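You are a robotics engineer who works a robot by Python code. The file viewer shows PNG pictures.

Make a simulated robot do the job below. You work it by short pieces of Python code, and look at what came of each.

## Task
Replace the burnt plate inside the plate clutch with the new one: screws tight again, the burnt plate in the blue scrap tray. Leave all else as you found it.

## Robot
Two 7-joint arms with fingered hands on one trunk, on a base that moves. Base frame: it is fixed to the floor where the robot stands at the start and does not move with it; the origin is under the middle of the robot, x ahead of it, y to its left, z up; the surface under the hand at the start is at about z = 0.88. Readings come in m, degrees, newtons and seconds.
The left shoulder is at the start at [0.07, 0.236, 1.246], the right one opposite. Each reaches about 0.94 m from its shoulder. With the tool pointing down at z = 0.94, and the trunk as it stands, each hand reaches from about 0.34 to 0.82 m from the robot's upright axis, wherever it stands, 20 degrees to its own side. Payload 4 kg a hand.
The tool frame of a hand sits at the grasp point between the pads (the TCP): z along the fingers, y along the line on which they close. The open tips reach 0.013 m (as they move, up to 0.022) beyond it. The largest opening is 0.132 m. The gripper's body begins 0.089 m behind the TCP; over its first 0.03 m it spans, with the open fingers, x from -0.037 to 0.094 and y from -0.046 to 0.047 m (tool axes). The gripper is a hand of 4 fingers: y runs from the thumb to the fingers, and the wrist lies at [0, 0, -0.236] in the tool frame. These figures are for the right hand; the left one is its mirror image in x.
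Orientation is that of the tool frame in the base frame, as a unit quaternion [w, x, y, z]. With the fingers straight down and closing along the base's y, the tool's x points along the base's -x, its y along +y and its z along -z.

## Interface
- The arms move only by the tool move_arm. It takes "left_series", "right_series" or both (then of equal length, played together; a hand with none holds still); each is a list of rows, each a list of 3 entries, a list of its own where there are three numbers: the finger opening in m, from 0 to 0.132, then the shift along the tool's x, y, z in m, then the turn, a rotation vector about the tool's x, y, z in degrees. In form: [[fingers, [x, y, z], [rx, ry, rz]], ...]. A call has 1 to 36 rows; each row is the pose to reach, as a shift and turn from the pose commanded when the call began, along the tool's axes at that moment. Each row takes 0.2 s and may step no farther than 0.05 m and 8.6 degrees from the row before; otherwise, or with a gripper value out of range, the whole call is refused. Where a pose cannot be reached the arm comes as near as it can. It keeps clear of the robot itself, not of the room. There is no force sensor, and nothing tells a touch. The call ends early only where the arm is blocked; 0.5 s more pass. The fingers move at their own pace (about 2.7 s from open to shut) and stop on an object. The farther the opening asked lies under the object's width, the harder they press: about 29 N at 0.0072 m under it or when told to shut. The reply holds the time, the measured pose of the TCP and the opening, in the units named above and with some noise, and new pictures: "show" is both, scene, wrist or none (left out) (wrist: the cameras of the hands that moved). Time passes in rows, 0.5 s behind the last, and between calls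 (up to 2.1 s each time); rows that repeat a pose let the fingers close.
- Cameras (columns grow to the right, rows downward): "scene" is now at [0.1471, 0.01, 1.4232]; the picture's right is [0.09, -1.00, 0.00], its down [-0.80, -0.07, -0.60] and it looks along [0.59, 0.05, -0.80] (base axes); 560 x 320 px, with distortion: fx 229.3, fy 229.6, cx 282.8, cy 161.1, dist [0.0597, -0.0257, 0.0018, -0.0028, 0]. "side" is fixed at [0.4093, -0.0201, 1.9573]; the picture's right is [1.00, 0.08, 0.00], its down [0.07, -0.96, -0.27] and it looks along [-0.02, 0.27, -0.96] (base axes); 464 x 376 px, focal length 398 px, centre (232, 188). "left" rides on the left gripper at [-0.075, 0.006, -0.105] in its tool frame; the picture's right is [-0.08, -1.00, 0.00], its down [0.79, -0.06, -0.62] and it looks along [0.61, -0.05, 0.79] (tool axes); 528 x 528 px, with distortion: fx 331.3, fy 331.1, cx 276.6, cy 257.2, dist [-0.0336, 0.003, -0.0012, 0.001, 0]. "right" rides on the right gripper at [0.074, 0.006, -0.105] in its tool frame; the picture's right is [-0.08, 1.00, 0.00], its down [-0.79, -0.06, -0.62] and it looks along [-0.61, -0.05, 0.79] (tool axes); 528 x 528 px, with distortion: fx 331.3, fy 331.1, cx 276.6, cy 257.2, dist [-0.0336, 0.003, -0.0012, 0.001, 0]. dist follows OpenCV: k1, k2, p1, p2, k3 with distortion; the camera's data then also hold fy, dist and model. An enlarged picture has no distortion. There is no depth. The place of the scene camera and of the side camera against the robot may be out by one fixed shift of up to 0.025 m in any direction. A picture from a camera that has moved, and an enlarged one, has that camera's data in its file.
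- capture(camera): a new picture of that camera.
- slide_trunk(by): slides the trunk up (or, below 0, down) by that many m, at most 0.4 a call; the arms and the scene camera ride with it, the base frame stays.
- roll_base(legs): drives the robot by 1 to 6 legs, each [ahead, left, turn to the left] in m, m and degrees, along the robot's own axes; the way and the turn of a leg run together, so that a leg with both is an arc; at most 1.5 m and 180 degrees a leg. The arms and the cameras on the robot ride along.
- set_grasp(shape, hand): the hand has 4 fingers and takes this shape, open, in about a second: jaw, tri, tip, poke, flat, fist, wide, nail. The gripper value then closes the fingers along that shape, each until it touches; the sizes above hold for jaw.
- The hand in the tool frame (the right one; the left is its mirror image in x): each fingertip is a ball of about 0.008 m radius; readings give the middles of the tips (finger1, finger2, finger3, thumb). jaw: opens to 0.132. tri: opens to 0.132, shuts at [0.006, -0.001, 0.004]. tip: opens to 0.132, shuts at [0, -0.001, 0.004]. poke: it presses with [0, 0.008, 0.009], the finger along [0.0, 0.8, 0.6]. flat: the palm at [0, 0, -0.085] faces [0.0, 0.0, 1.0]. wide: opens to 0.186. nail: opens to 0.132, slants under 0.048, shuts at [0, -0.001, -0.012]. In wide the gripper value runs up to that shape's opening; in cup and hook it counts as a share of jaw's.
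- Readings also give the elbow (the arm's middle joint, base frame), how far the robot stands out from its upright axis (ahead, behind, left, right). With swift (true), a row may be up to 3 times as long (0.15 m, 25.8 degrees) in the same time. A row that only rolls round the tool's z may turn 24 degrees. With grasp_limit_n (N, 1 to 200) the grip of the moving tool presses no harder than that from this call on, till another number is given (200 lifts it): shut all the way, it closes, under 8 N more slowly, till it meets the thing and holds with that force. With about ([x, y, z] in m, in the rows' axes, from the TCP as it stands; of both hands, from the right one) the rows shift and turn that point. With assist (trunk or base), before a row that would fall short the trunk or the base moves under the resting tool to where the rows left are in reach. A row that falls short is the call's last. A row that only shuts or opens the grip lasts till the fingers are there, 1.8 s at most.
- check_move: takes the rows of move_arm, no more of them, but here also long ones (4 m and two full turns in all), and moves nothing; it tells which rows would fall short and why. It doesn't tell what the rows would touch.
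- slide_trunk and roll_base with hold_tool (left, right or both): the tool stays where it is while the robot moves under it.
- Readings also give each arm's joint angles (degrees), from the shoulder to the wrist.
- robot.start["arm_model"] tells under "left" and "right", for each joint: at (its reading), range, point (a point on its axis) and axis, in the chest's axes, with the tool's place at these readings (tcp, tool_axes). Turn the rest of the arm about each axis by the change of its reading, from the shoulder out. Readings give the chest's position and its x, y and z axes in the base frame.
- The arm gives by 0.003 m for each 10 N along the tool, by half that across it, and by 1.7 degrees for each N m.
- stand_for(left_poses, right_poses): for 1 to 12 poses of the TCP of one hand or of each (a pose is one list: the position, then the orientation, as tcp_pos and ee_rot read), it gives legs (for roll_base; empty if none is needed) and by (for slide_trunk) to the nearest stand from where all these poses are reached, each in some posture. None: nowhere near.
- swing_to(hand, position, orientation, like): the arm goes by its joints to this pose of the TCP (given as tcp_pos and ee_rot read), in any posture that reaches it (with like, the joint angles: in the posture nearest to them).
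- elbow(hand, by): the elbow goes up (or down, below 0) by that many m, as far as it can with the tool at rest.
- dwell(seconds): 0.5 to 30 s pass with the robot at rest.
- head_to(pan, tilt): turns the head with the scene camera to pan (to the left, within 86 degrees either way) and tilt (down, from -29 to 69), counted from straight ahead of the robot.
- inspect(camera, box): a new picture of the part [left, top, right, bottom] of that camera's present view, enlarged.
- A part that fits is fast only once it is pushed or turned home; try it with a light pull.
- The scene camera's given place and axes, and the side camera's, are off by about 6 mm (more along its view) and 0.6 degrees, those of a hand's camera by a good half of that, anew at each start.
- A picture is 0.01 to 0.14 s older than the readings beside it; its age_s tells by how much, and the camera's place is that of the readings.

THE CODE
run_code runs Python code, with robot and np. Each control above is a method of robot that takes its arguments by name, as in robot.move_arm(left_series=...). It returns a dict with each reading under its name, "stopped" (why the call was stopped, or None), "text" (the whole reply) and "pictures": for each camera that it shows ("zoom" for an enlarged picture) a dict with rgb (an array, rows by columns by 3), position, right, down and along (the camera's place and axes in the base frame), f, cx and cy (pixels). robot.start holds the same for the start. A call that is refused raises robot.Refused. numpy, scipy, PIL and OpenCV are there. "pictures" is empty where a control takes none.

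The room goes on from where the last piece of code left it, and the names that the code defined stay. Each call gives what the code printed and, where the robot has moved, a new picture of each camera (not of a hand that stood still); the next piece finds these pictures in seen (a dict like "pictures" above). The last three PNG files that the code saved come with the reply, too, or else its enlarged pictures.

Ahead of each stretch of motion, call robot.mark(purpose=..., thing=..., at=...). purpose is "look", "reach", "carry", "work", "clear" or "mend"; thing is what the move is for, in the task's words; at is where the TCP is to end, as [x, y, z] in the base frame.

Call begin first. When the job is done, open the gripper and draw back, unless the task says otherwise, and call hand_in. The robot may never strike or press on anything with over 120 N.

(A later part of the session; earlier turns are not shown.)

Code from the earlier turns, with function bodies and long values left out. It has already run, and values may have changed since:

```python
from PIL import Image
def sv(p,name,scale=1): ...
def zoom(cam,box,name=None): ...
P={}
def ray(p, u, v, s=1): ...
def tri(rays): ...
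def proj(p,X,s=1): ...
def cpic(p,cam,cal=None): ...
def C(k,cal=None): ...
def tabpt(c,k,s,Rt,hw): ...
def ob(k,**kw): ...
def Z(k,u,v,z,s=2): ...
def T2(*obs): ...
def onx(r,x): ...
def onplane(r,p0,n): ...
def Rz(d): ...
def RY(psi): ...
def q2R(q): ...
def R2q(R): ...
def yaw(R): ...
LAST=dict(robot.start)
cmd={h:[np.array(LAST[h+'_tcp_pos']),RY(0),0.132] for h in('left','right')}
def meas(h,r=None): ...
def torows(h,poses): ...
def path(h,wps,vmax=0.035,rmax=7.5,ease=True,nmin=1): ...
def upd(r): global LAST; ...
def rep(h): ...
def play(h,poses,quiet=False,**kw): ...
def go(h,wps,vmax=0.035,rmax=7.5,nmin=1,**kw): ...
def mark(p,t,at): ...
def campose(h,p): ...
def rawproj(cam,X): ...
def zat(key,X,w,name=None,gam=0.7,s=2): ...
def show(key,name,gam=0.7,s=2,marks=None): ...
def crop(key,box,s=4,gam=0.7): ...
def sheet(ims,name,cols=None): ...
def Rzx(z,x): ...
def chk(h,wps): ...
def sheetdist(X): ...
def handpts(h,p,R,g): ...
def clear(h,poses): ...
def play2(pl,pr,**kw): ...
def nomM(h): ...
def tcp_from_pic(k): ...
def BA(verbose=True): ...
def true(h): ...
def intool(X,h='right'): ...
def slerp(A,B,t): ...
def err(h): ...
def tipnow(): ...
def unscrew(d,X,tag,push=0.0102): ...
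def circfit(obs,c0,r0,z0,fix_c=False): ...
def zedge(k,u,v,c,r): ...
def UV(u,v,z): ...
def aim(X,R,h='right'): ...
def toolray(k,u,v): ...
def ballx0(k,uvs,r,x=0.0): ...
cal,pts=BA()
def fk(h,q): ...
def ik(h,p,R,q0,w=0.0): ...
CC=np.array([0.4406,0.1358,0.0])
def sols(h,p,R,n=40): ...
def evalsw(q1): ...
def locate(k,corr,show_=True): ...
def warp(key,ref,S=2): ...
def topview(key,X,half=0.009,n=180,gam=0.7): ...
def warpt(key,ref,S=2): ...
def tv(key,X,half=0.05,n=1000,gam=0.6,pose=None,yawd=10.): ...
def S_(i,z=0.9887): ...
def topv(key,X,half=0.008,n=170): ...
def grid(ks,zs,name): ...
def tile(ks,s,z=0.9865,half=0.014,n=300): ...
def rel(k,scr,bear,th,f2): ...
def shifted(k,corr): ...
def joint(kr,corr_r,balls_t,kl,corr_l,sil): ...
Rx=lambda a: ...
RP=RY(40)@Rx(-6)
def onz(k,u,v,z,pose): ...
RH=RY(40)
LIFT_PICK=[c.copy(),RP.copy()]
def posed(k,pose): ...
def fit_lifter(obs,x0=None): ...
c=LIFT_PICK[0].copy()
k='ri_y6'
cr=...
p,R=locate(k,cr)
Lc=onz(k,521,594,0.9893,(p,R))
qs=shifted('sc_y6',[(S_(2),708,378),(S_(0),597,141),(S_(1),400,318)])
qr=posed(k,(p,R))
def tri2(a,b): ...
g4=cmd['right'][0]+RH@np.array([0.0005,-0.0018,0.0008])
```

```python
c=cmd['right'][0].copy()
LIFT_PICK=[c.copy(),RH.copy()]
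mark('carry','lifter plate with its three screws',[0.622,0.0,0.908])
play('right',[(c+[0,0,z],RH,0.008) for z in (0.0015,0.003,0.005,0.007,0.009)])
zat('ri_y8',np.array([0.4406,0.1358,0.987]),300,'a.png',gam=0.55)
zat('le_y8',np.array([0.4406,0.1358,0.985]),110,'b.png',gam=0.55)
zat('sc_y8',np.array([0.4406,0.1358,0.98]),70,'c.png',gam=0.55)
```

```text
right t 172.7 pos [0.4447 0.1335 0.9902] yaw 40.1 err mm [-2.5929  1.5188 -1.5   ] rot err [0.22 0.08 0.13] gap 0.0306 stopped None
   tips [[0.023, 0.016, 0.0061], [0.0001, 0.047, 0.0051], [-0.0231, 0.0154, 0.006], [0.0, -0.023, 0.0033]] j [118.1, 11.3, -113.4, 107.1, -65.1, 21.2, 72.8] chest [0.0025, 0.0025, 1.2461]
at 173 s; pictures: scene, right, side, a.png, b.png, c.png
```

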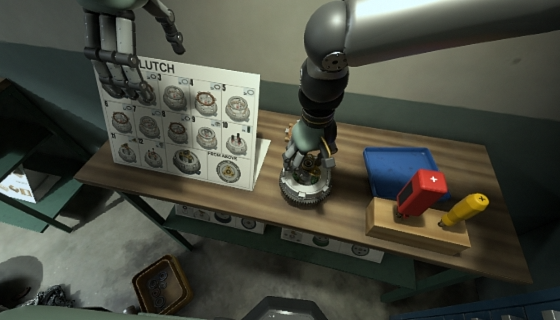

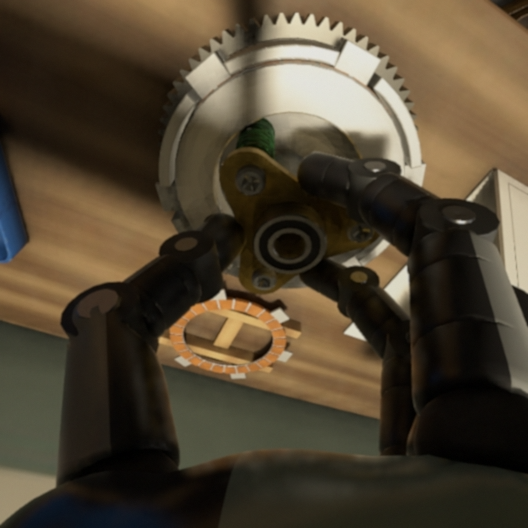

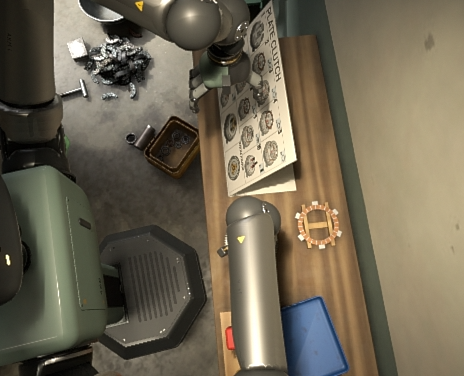

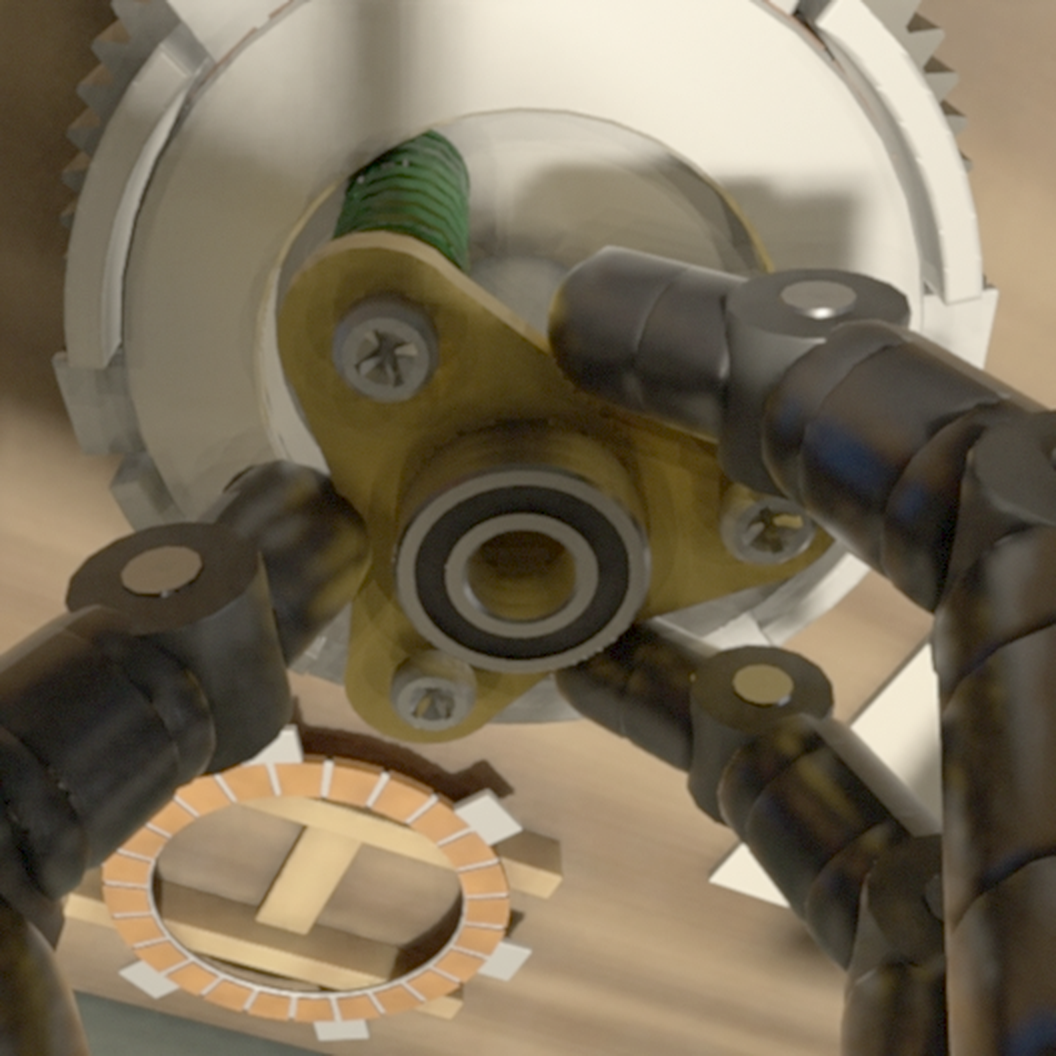

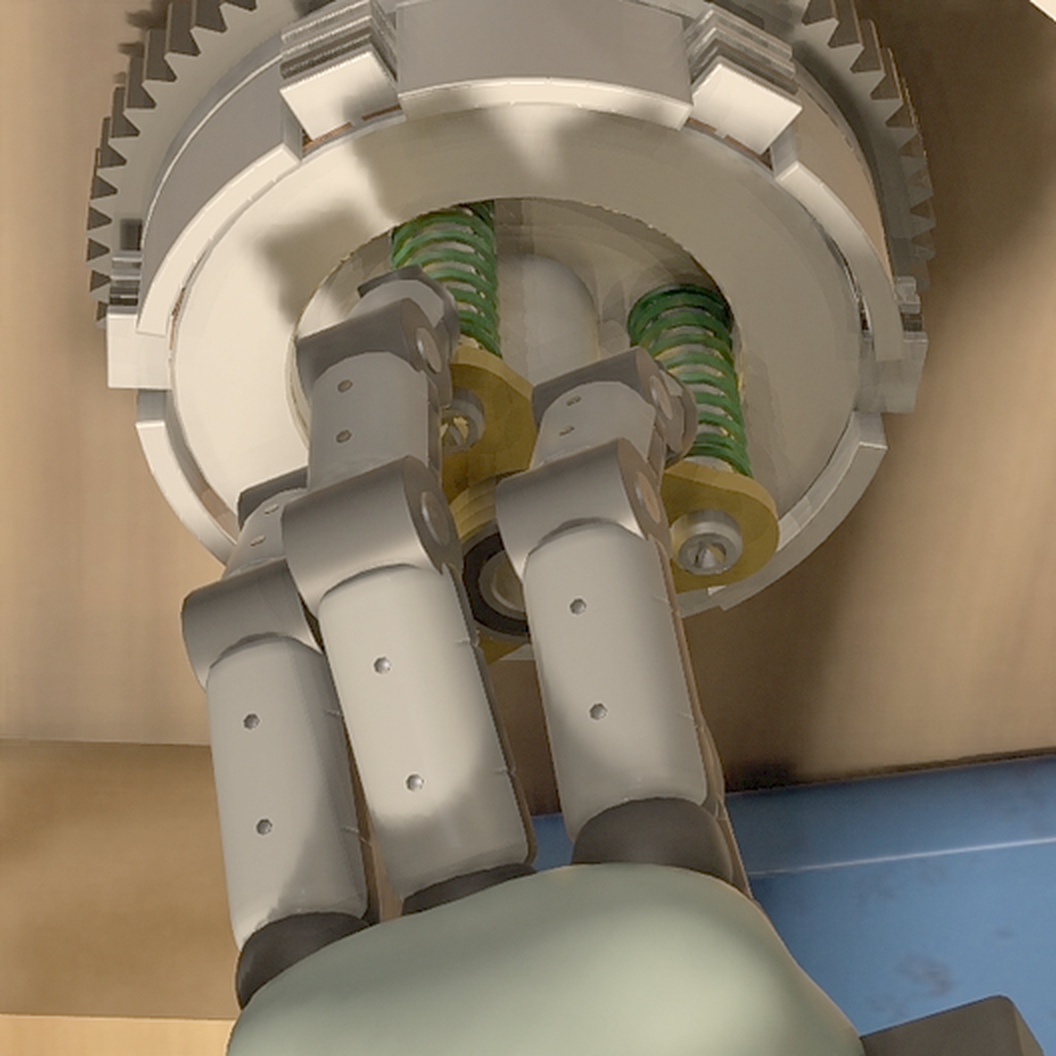

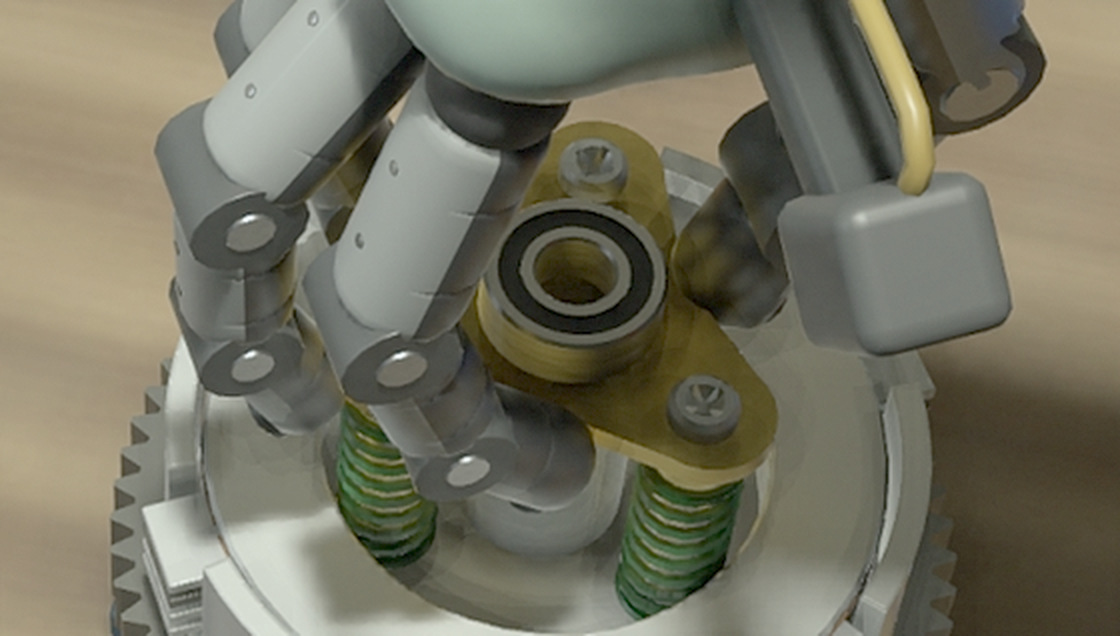

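```python
c=LIFT_PICK[0]
play('right',[(c+[0,0,z],RH,0.008) for z in (0.013,0.019,0.026,0.031)])
zat('ri_y9',np.array([0.4406,0.1358,0.995]),330,'a.png',gam=0.55)
zat('sc_y9',np.array([0.4406,0.1358,0.985]),80,'c.png',gam=0.55)
zat('le_y9',np.array([0.4406,0.1358,0.985]),110,'b.png',gam=0.55)
```

```text
right t 174.0 pos [0.4461 0.1318 1.0158] yaw 40.0 err mm [-1.1929 -0.1812  2.1   ] rot err [ 0.11  0.04 -0.01] gap 0.0222 stopped None
   tips [[0.0231, 0.0065, 0.0042], [-0.0008, 0.0402, 0.0048], [-0.0226, 0.0065, 0.0038], [0.0001, -0.0144, 0.0012]] j [120.4, 12.0, -111.7, 107.1, -66.9, 23.9, 72.4] chest [0.0049, 0.0023, 1.245]
at 177 s; pictures: scene, right, side, a.png, c.png, b.png
```

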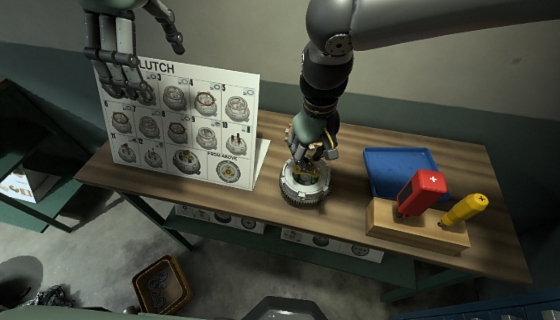

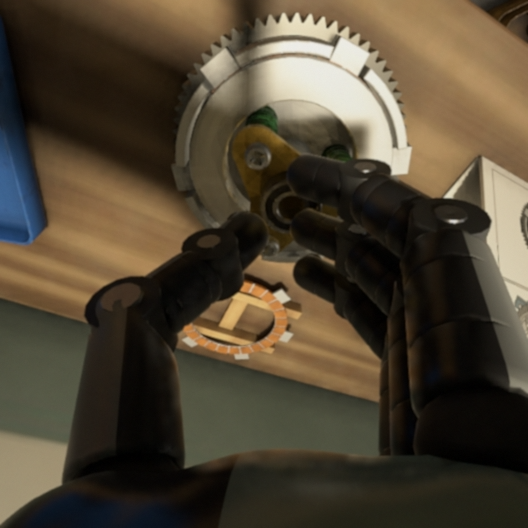

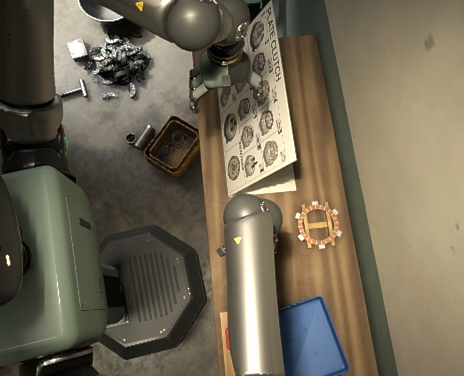

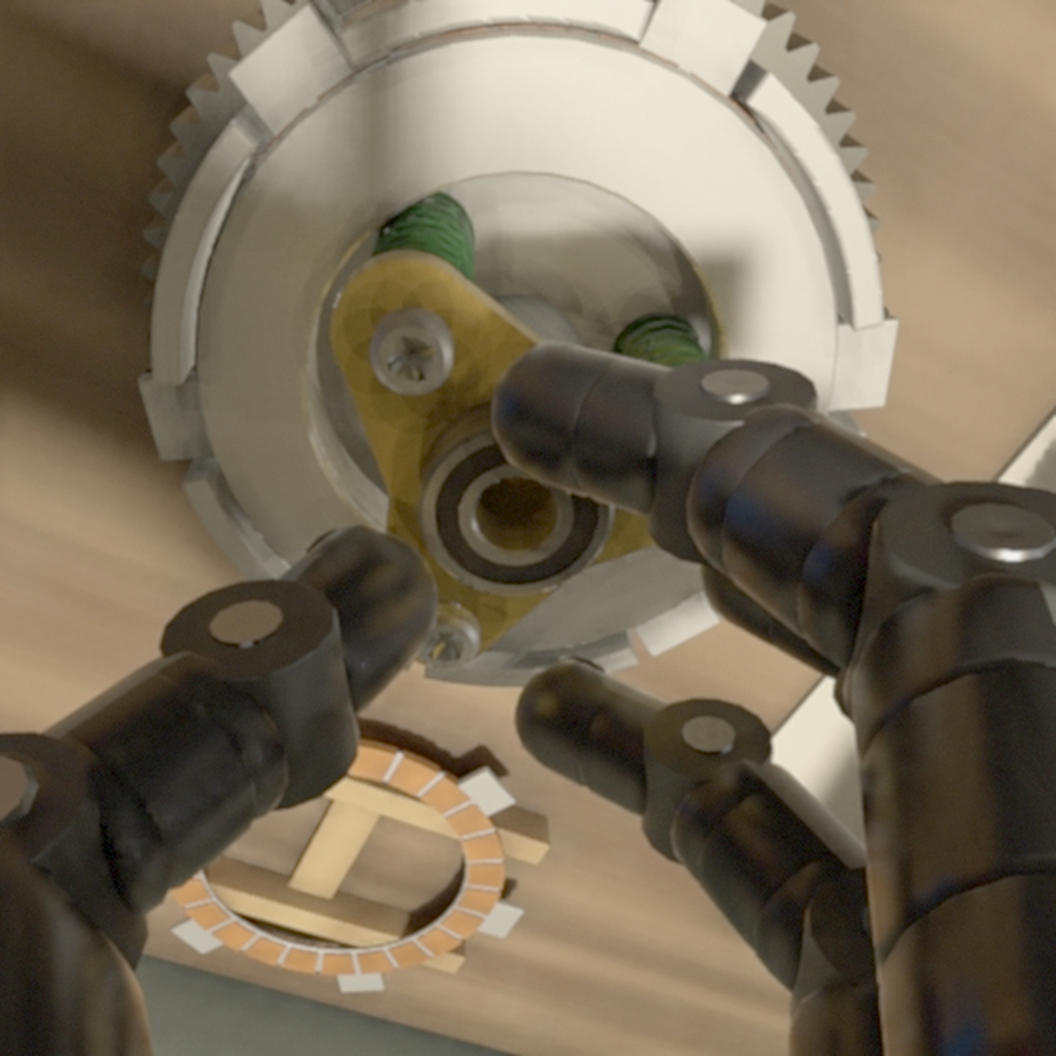

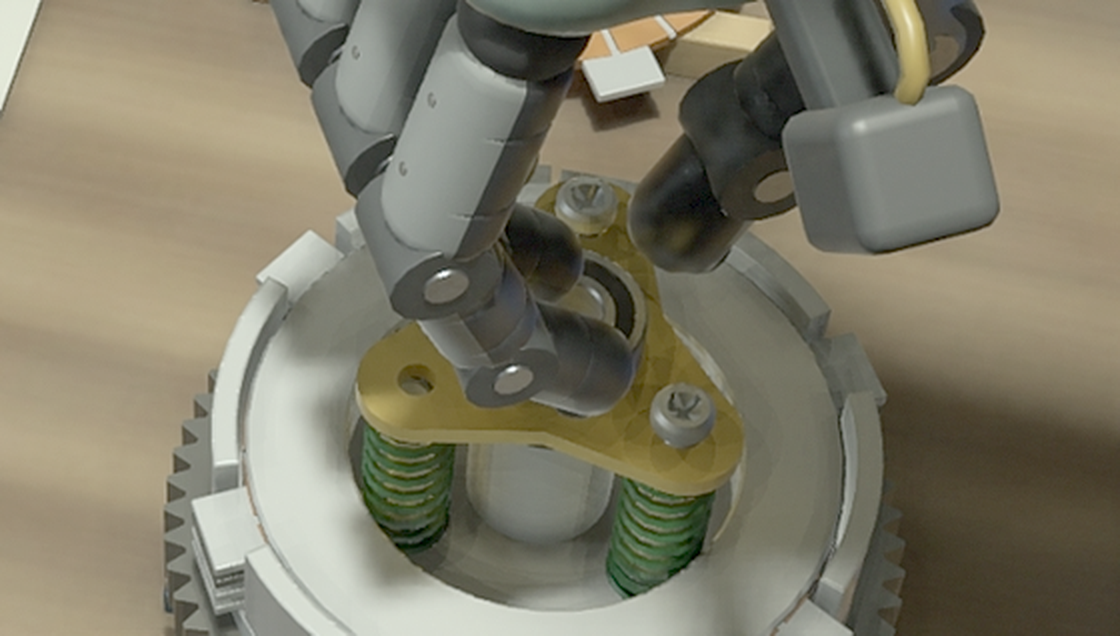

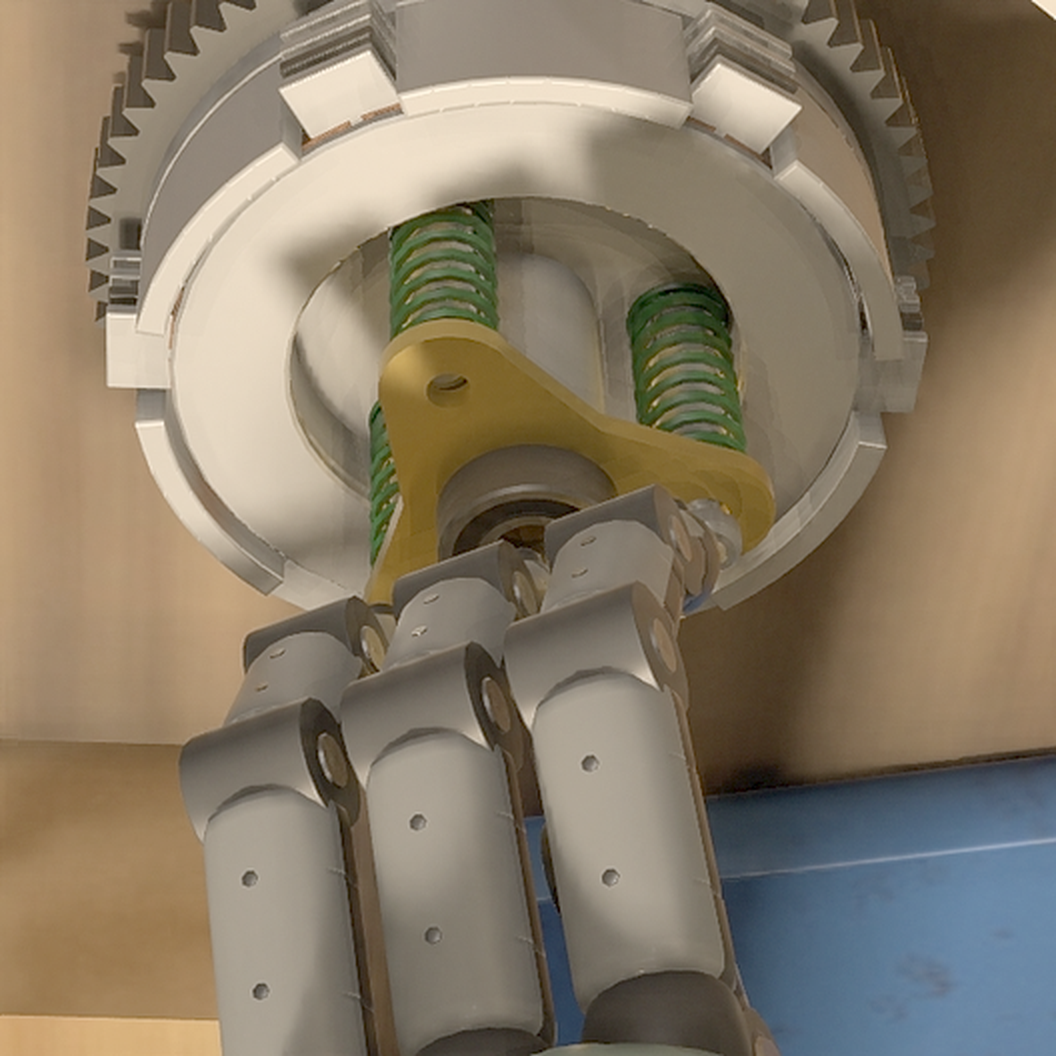

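```python
zat('sc_z1',np.array([0.45,0.10,0.9]),230,'a.png',gam=0.6)
zat('si_z1',np.array([0.48,0.10,0.9]),200,'b.png',gam=0.7)
zat('le_z1',np.array([0.45,0.13,0.93]),260,'c.png',gam=0.6)
```

```text
at 177 s; pictures: a.png, b.png, c.png
```

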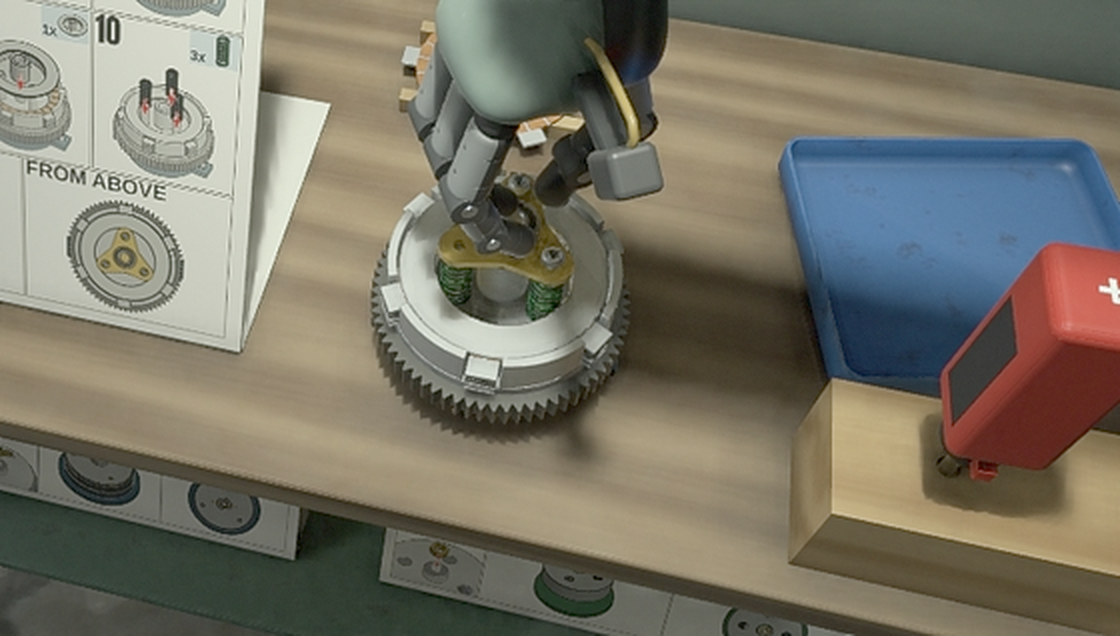

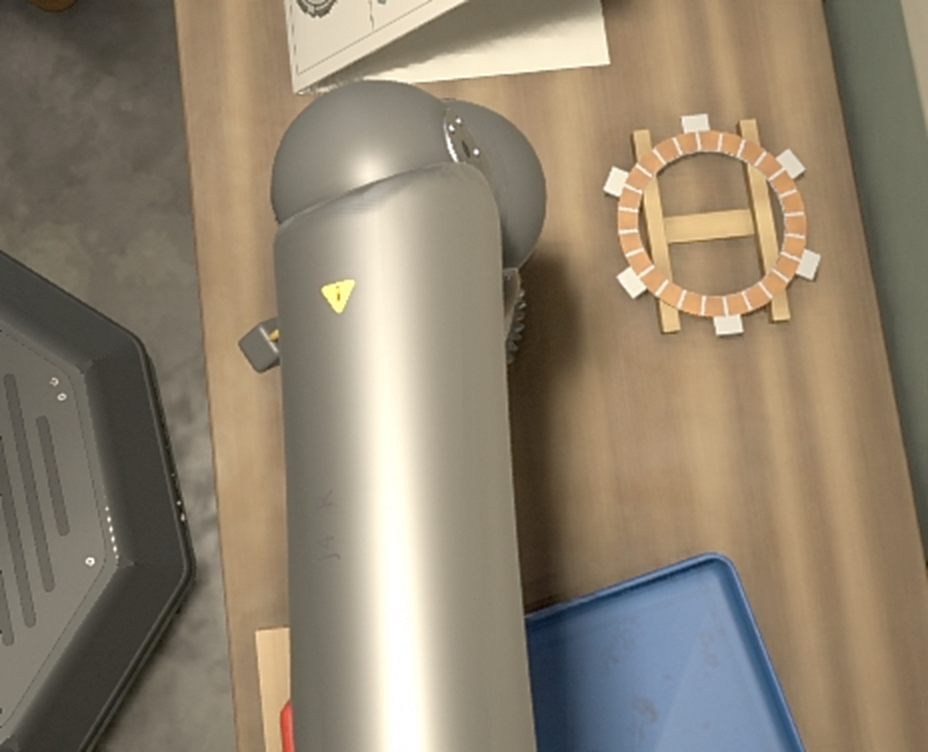

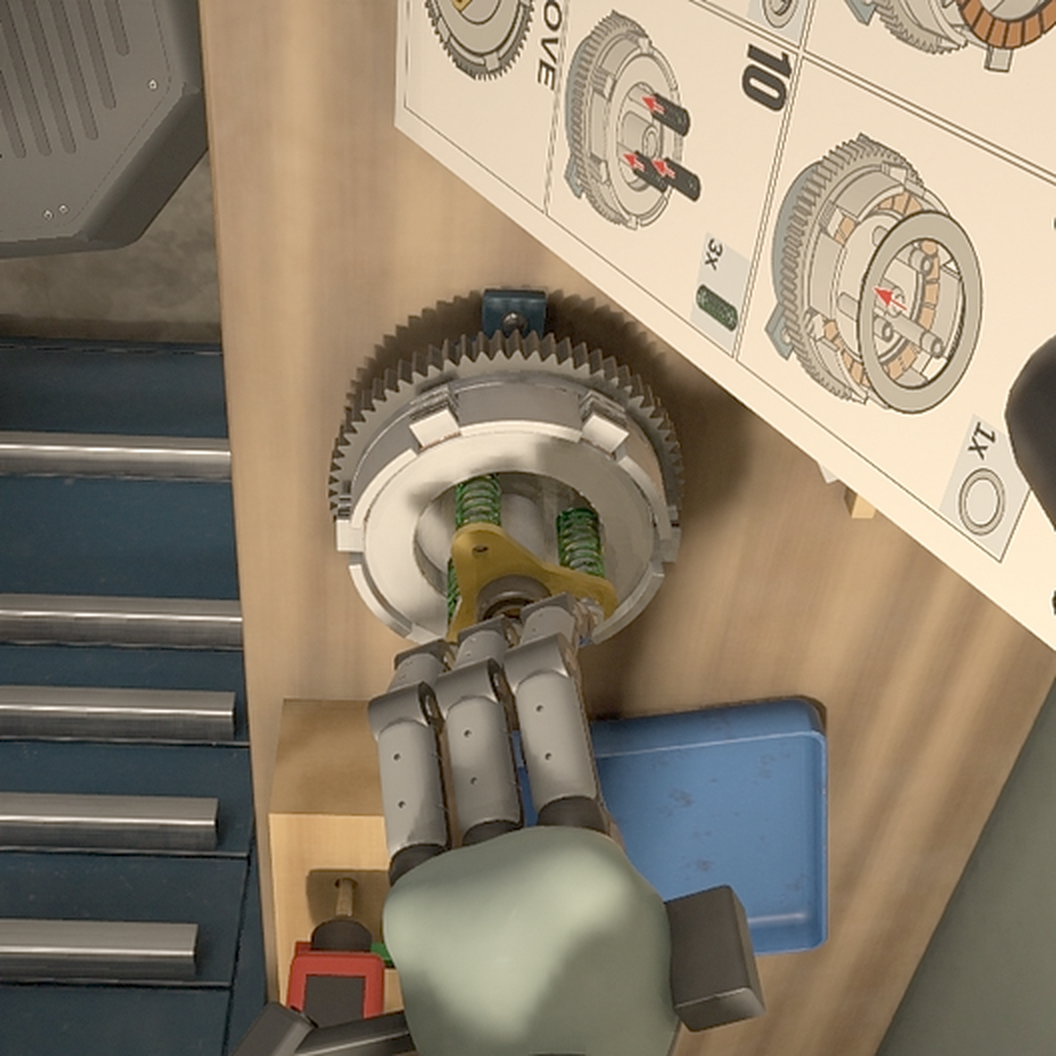

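```python
zat('ri_z2',np.array([0.4406,0.1358,0.975]),230,'a.png',gam=0.45)
zat('sc_z2',np.array([0.4406,0.1358,0.985]),50,'b.png',gam=0.5)
zat('le_z2',np.array([0.4406,0.1358,0.985]),80,'c.png',gam=0.5)
```

```text
at 177 s; pictures: a.png, b.png, c.png
```

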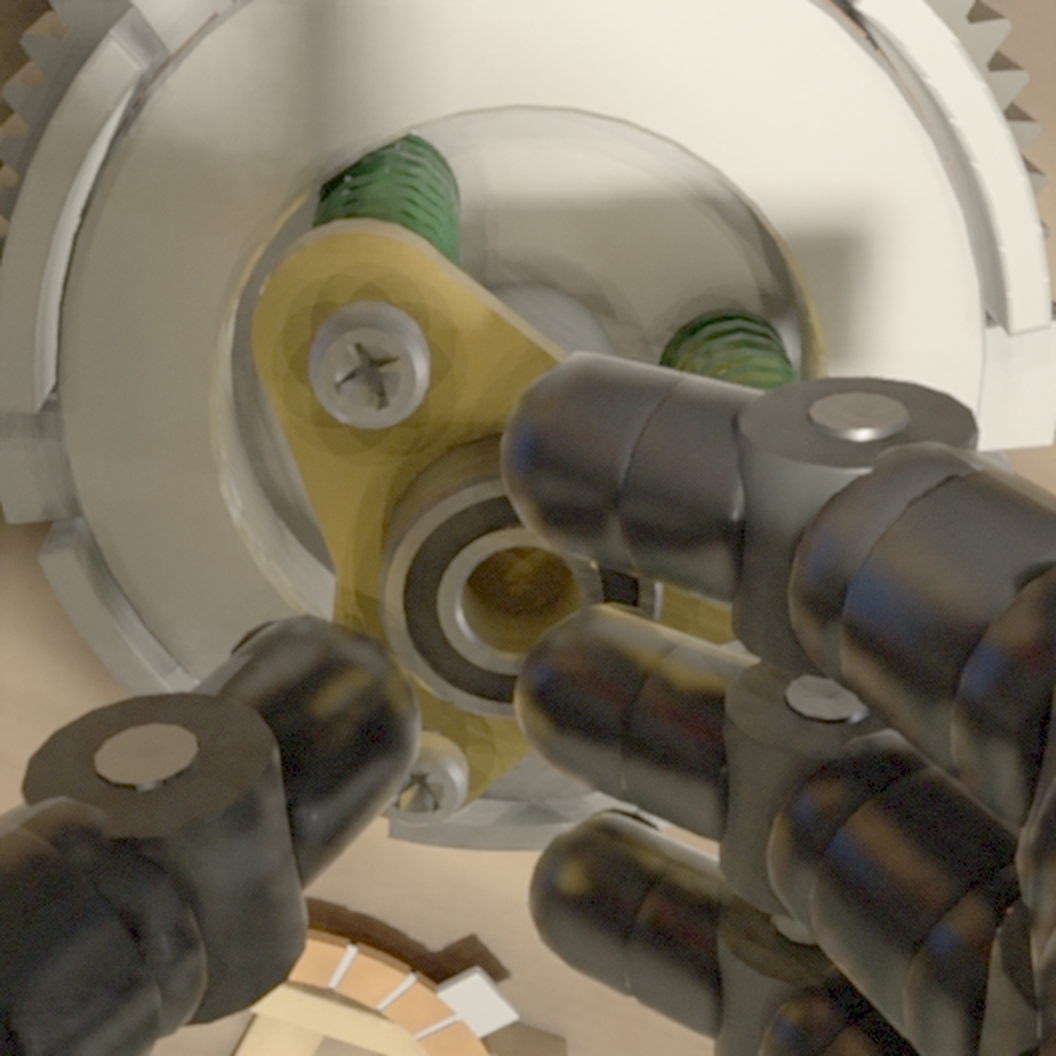

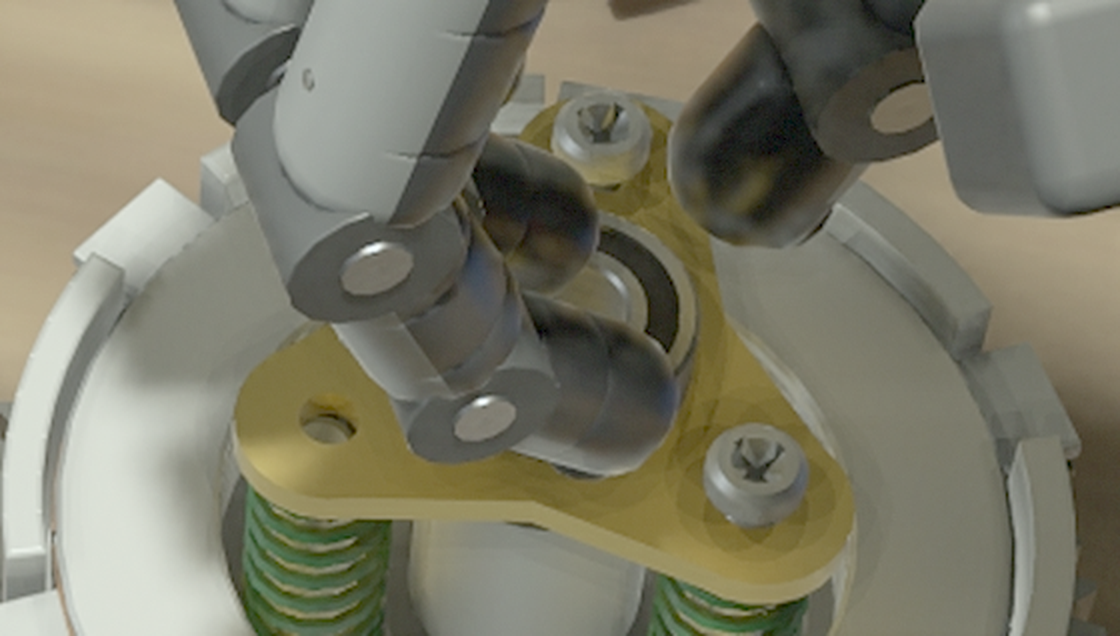

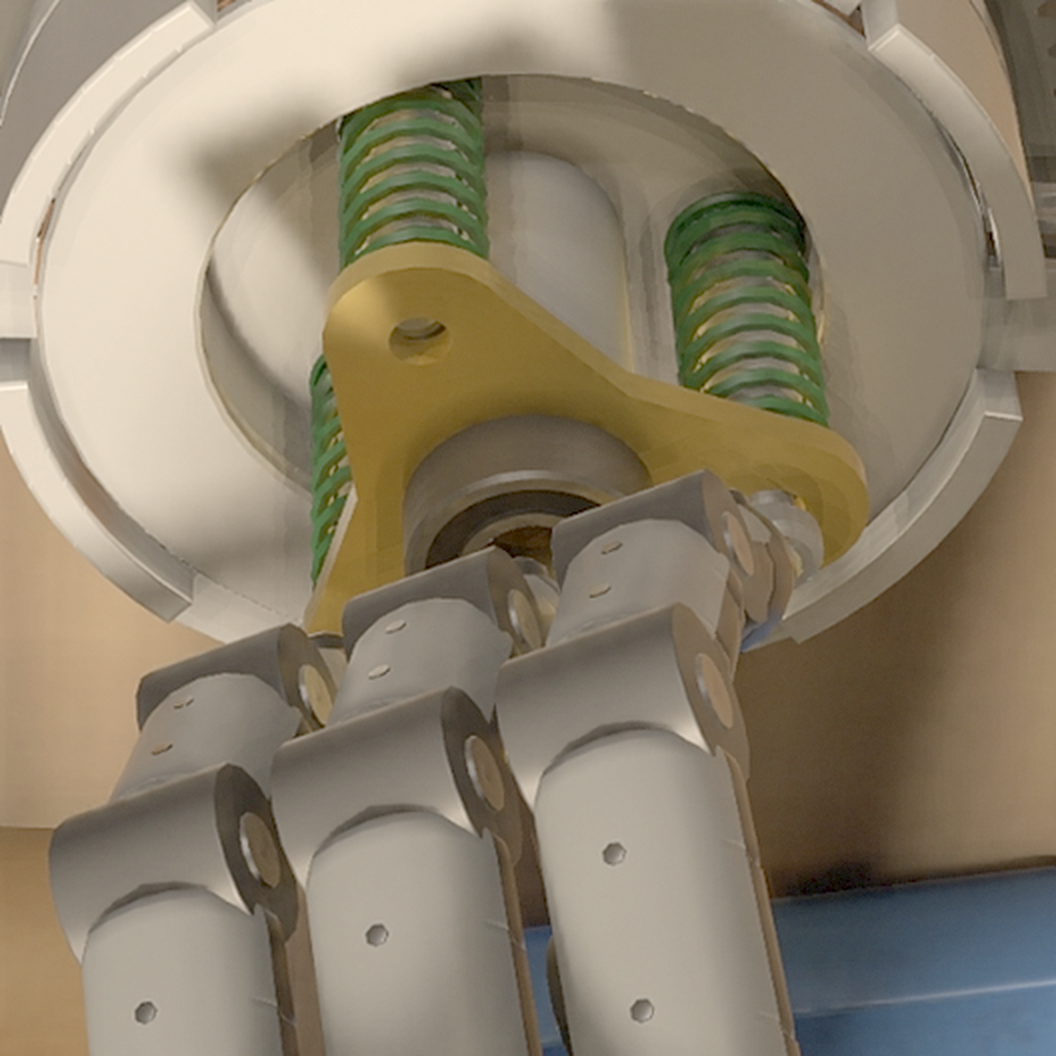

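```python
def mosaic(cam,box,nx,ny,gam=0.7):
    l,t,r,b=box;w=(r-l)/nx;h=(b-t)/ny;rows=[];ps=[]
    for j in range(ny):
        row=[]
        for i in range(nx):
            p=zoom(cam,[l+i*w,t+j*h,l+(i+1)*w,t+(j+1)*h]);ps.append(p);row.append(p['rgb'])
        rows.append(np.hstack(row))
    im=np.vstack(rows);return (255*(im/255.)**gam).astype(np.uint8),ps
m1,ps1=mosaic('side',[190,150,464-0.0,150+274*376/464],3,3);Image.fromarray(m1).save('a.png')
m2,ps2=mosaic('side',[0,150,274,150+274*376/464],3,3);Image.fromarray(m2).save('b.png')
m3,ps3=mosaic('side',[60,0,60+274,274*376/464],3,3);Image.fromarray(m3).save('c.png')
print(m1.shape)
```

```text
(1128, 1392, 3)
at 177 s; pictures: a.png, b.png, c.png
```

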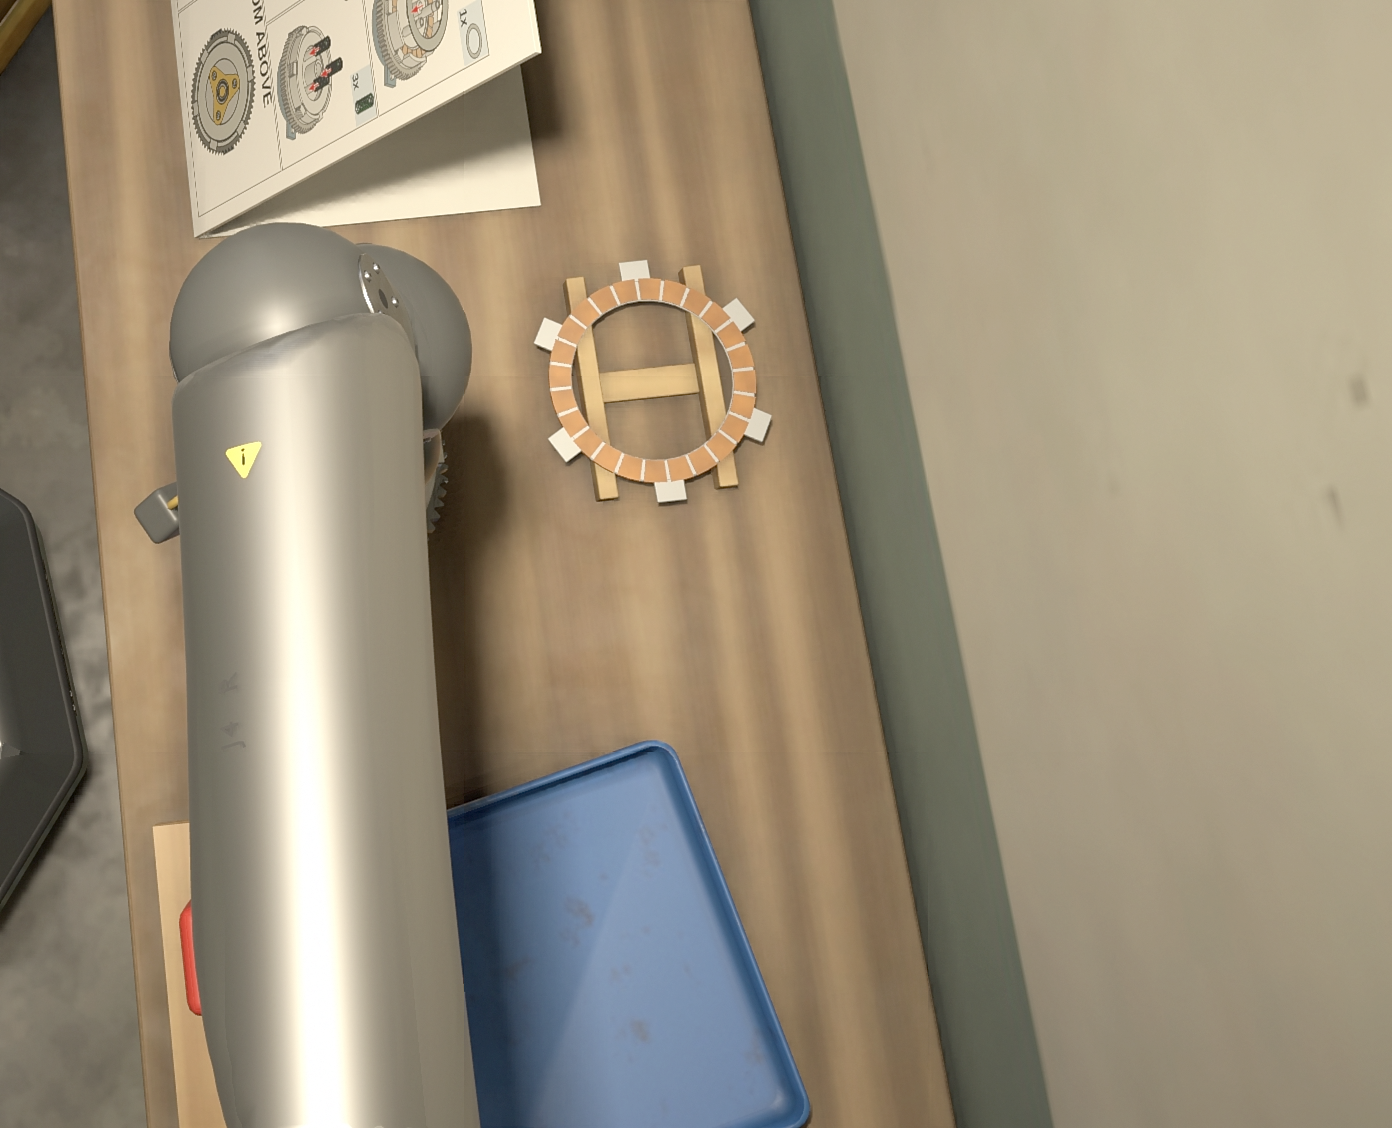

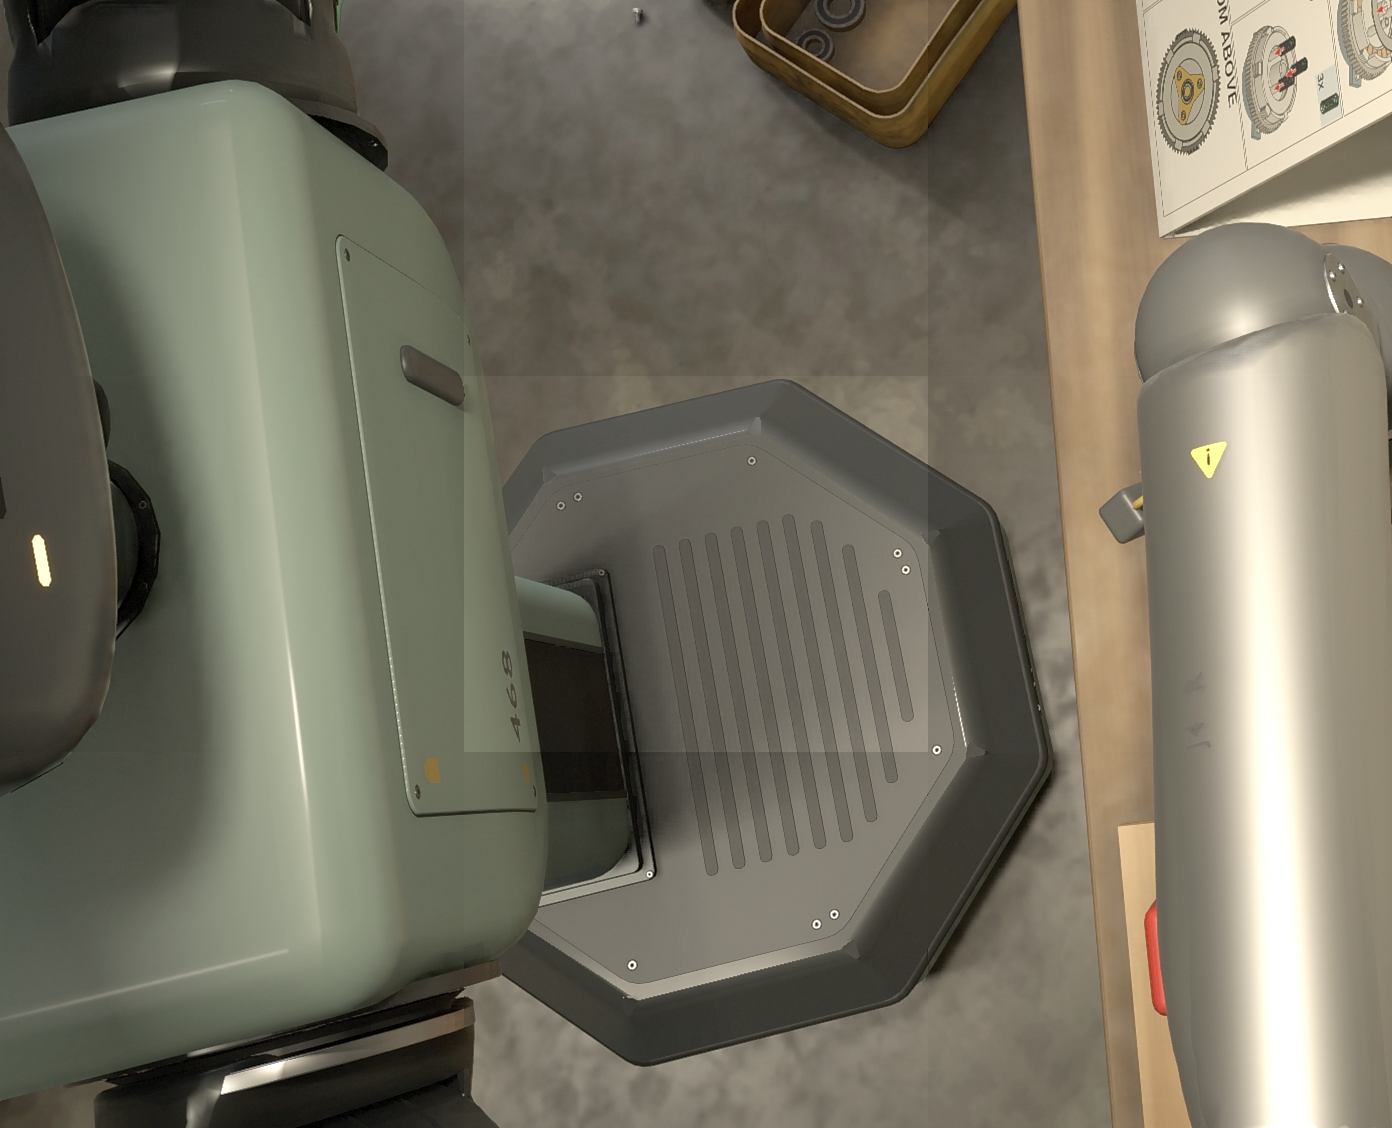

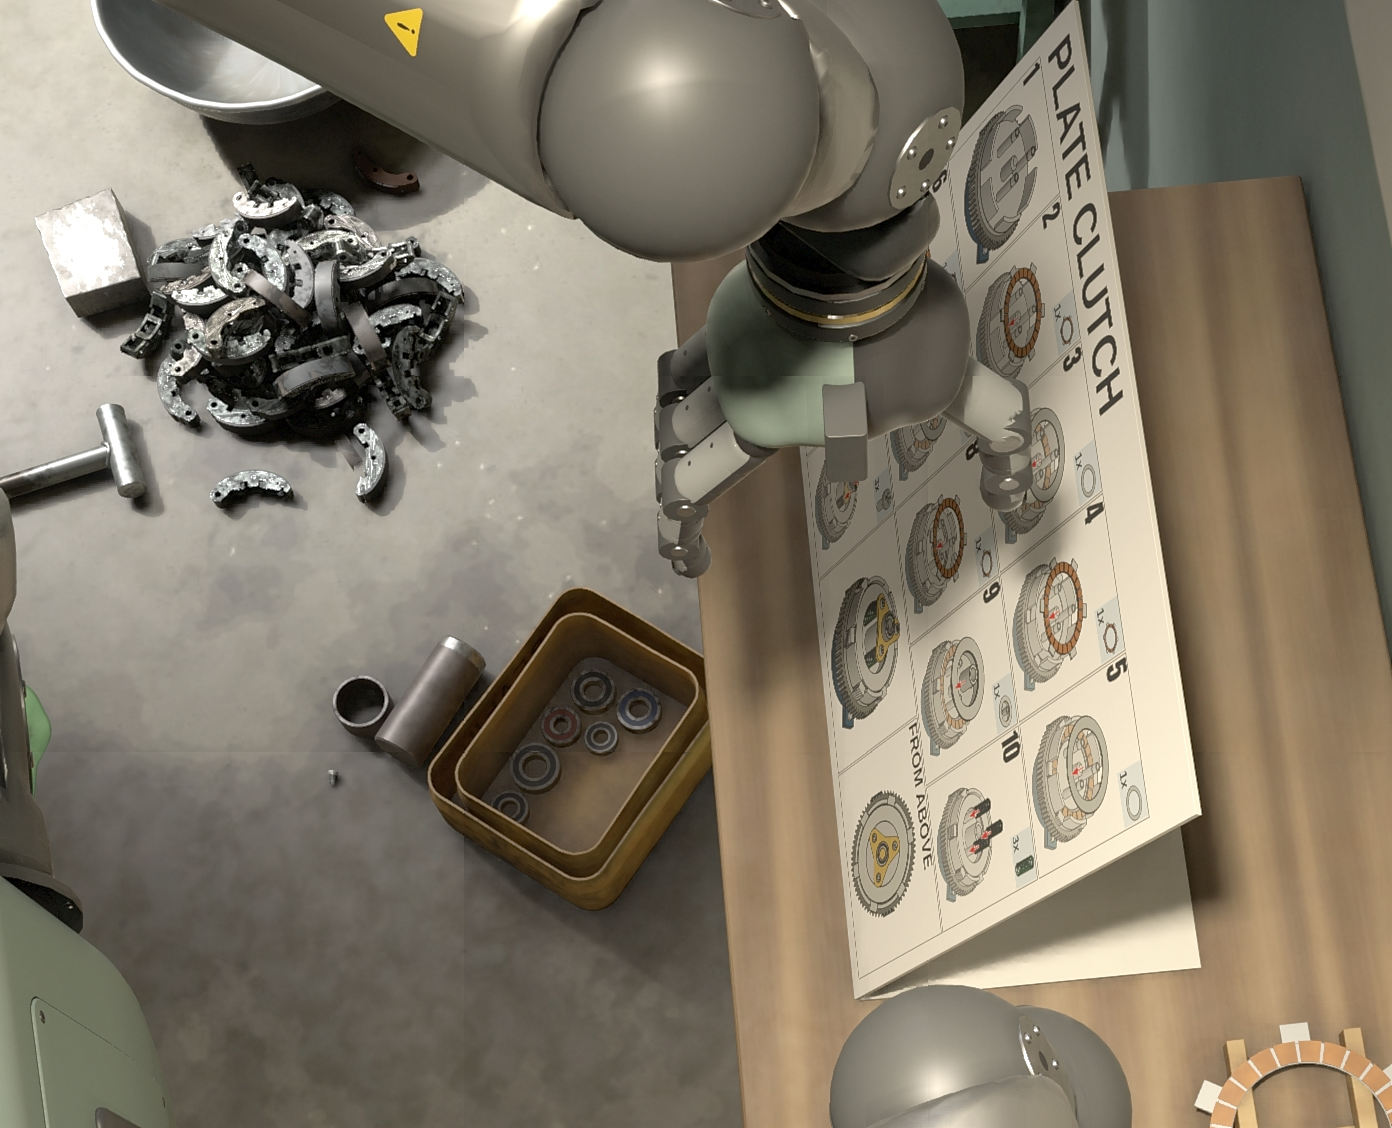

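```python
p=zoom('side',[125.5-25,153-20,125.5+25,153+20.5]);P['si_fl']=p;show('si_fl','a.png',0.7)
old=P['si_all'];print(old['f'],old['cx'],old['cy'],old['rgb'].shape)
Xs=Z('si_fl',464,378,0.004);print(Xs)
print(proj(C('si_all'),Xs,1))
print(LAST['text'])
print(robot.start['text'][:3000])
```

```text
693.5 122.3 48.7 (376, 464, 3)
Traceback (most recent call last):
  File "code129", line 3, in <module>
    Xs=Z('si_fl',464,378,0.004);print(Xs)
  File "code13", line 2, in Z
    def Z(k,u,v,z,s=2): return onz(ray(C(k),u,v,s),z)
                               ~~~^^^^^^^^^^^^^^^^^^^
TypeError: onz() missing 3 required positional arguments: 'v', 'z', and 'pose'
at 177 s; pictures: a.png
```

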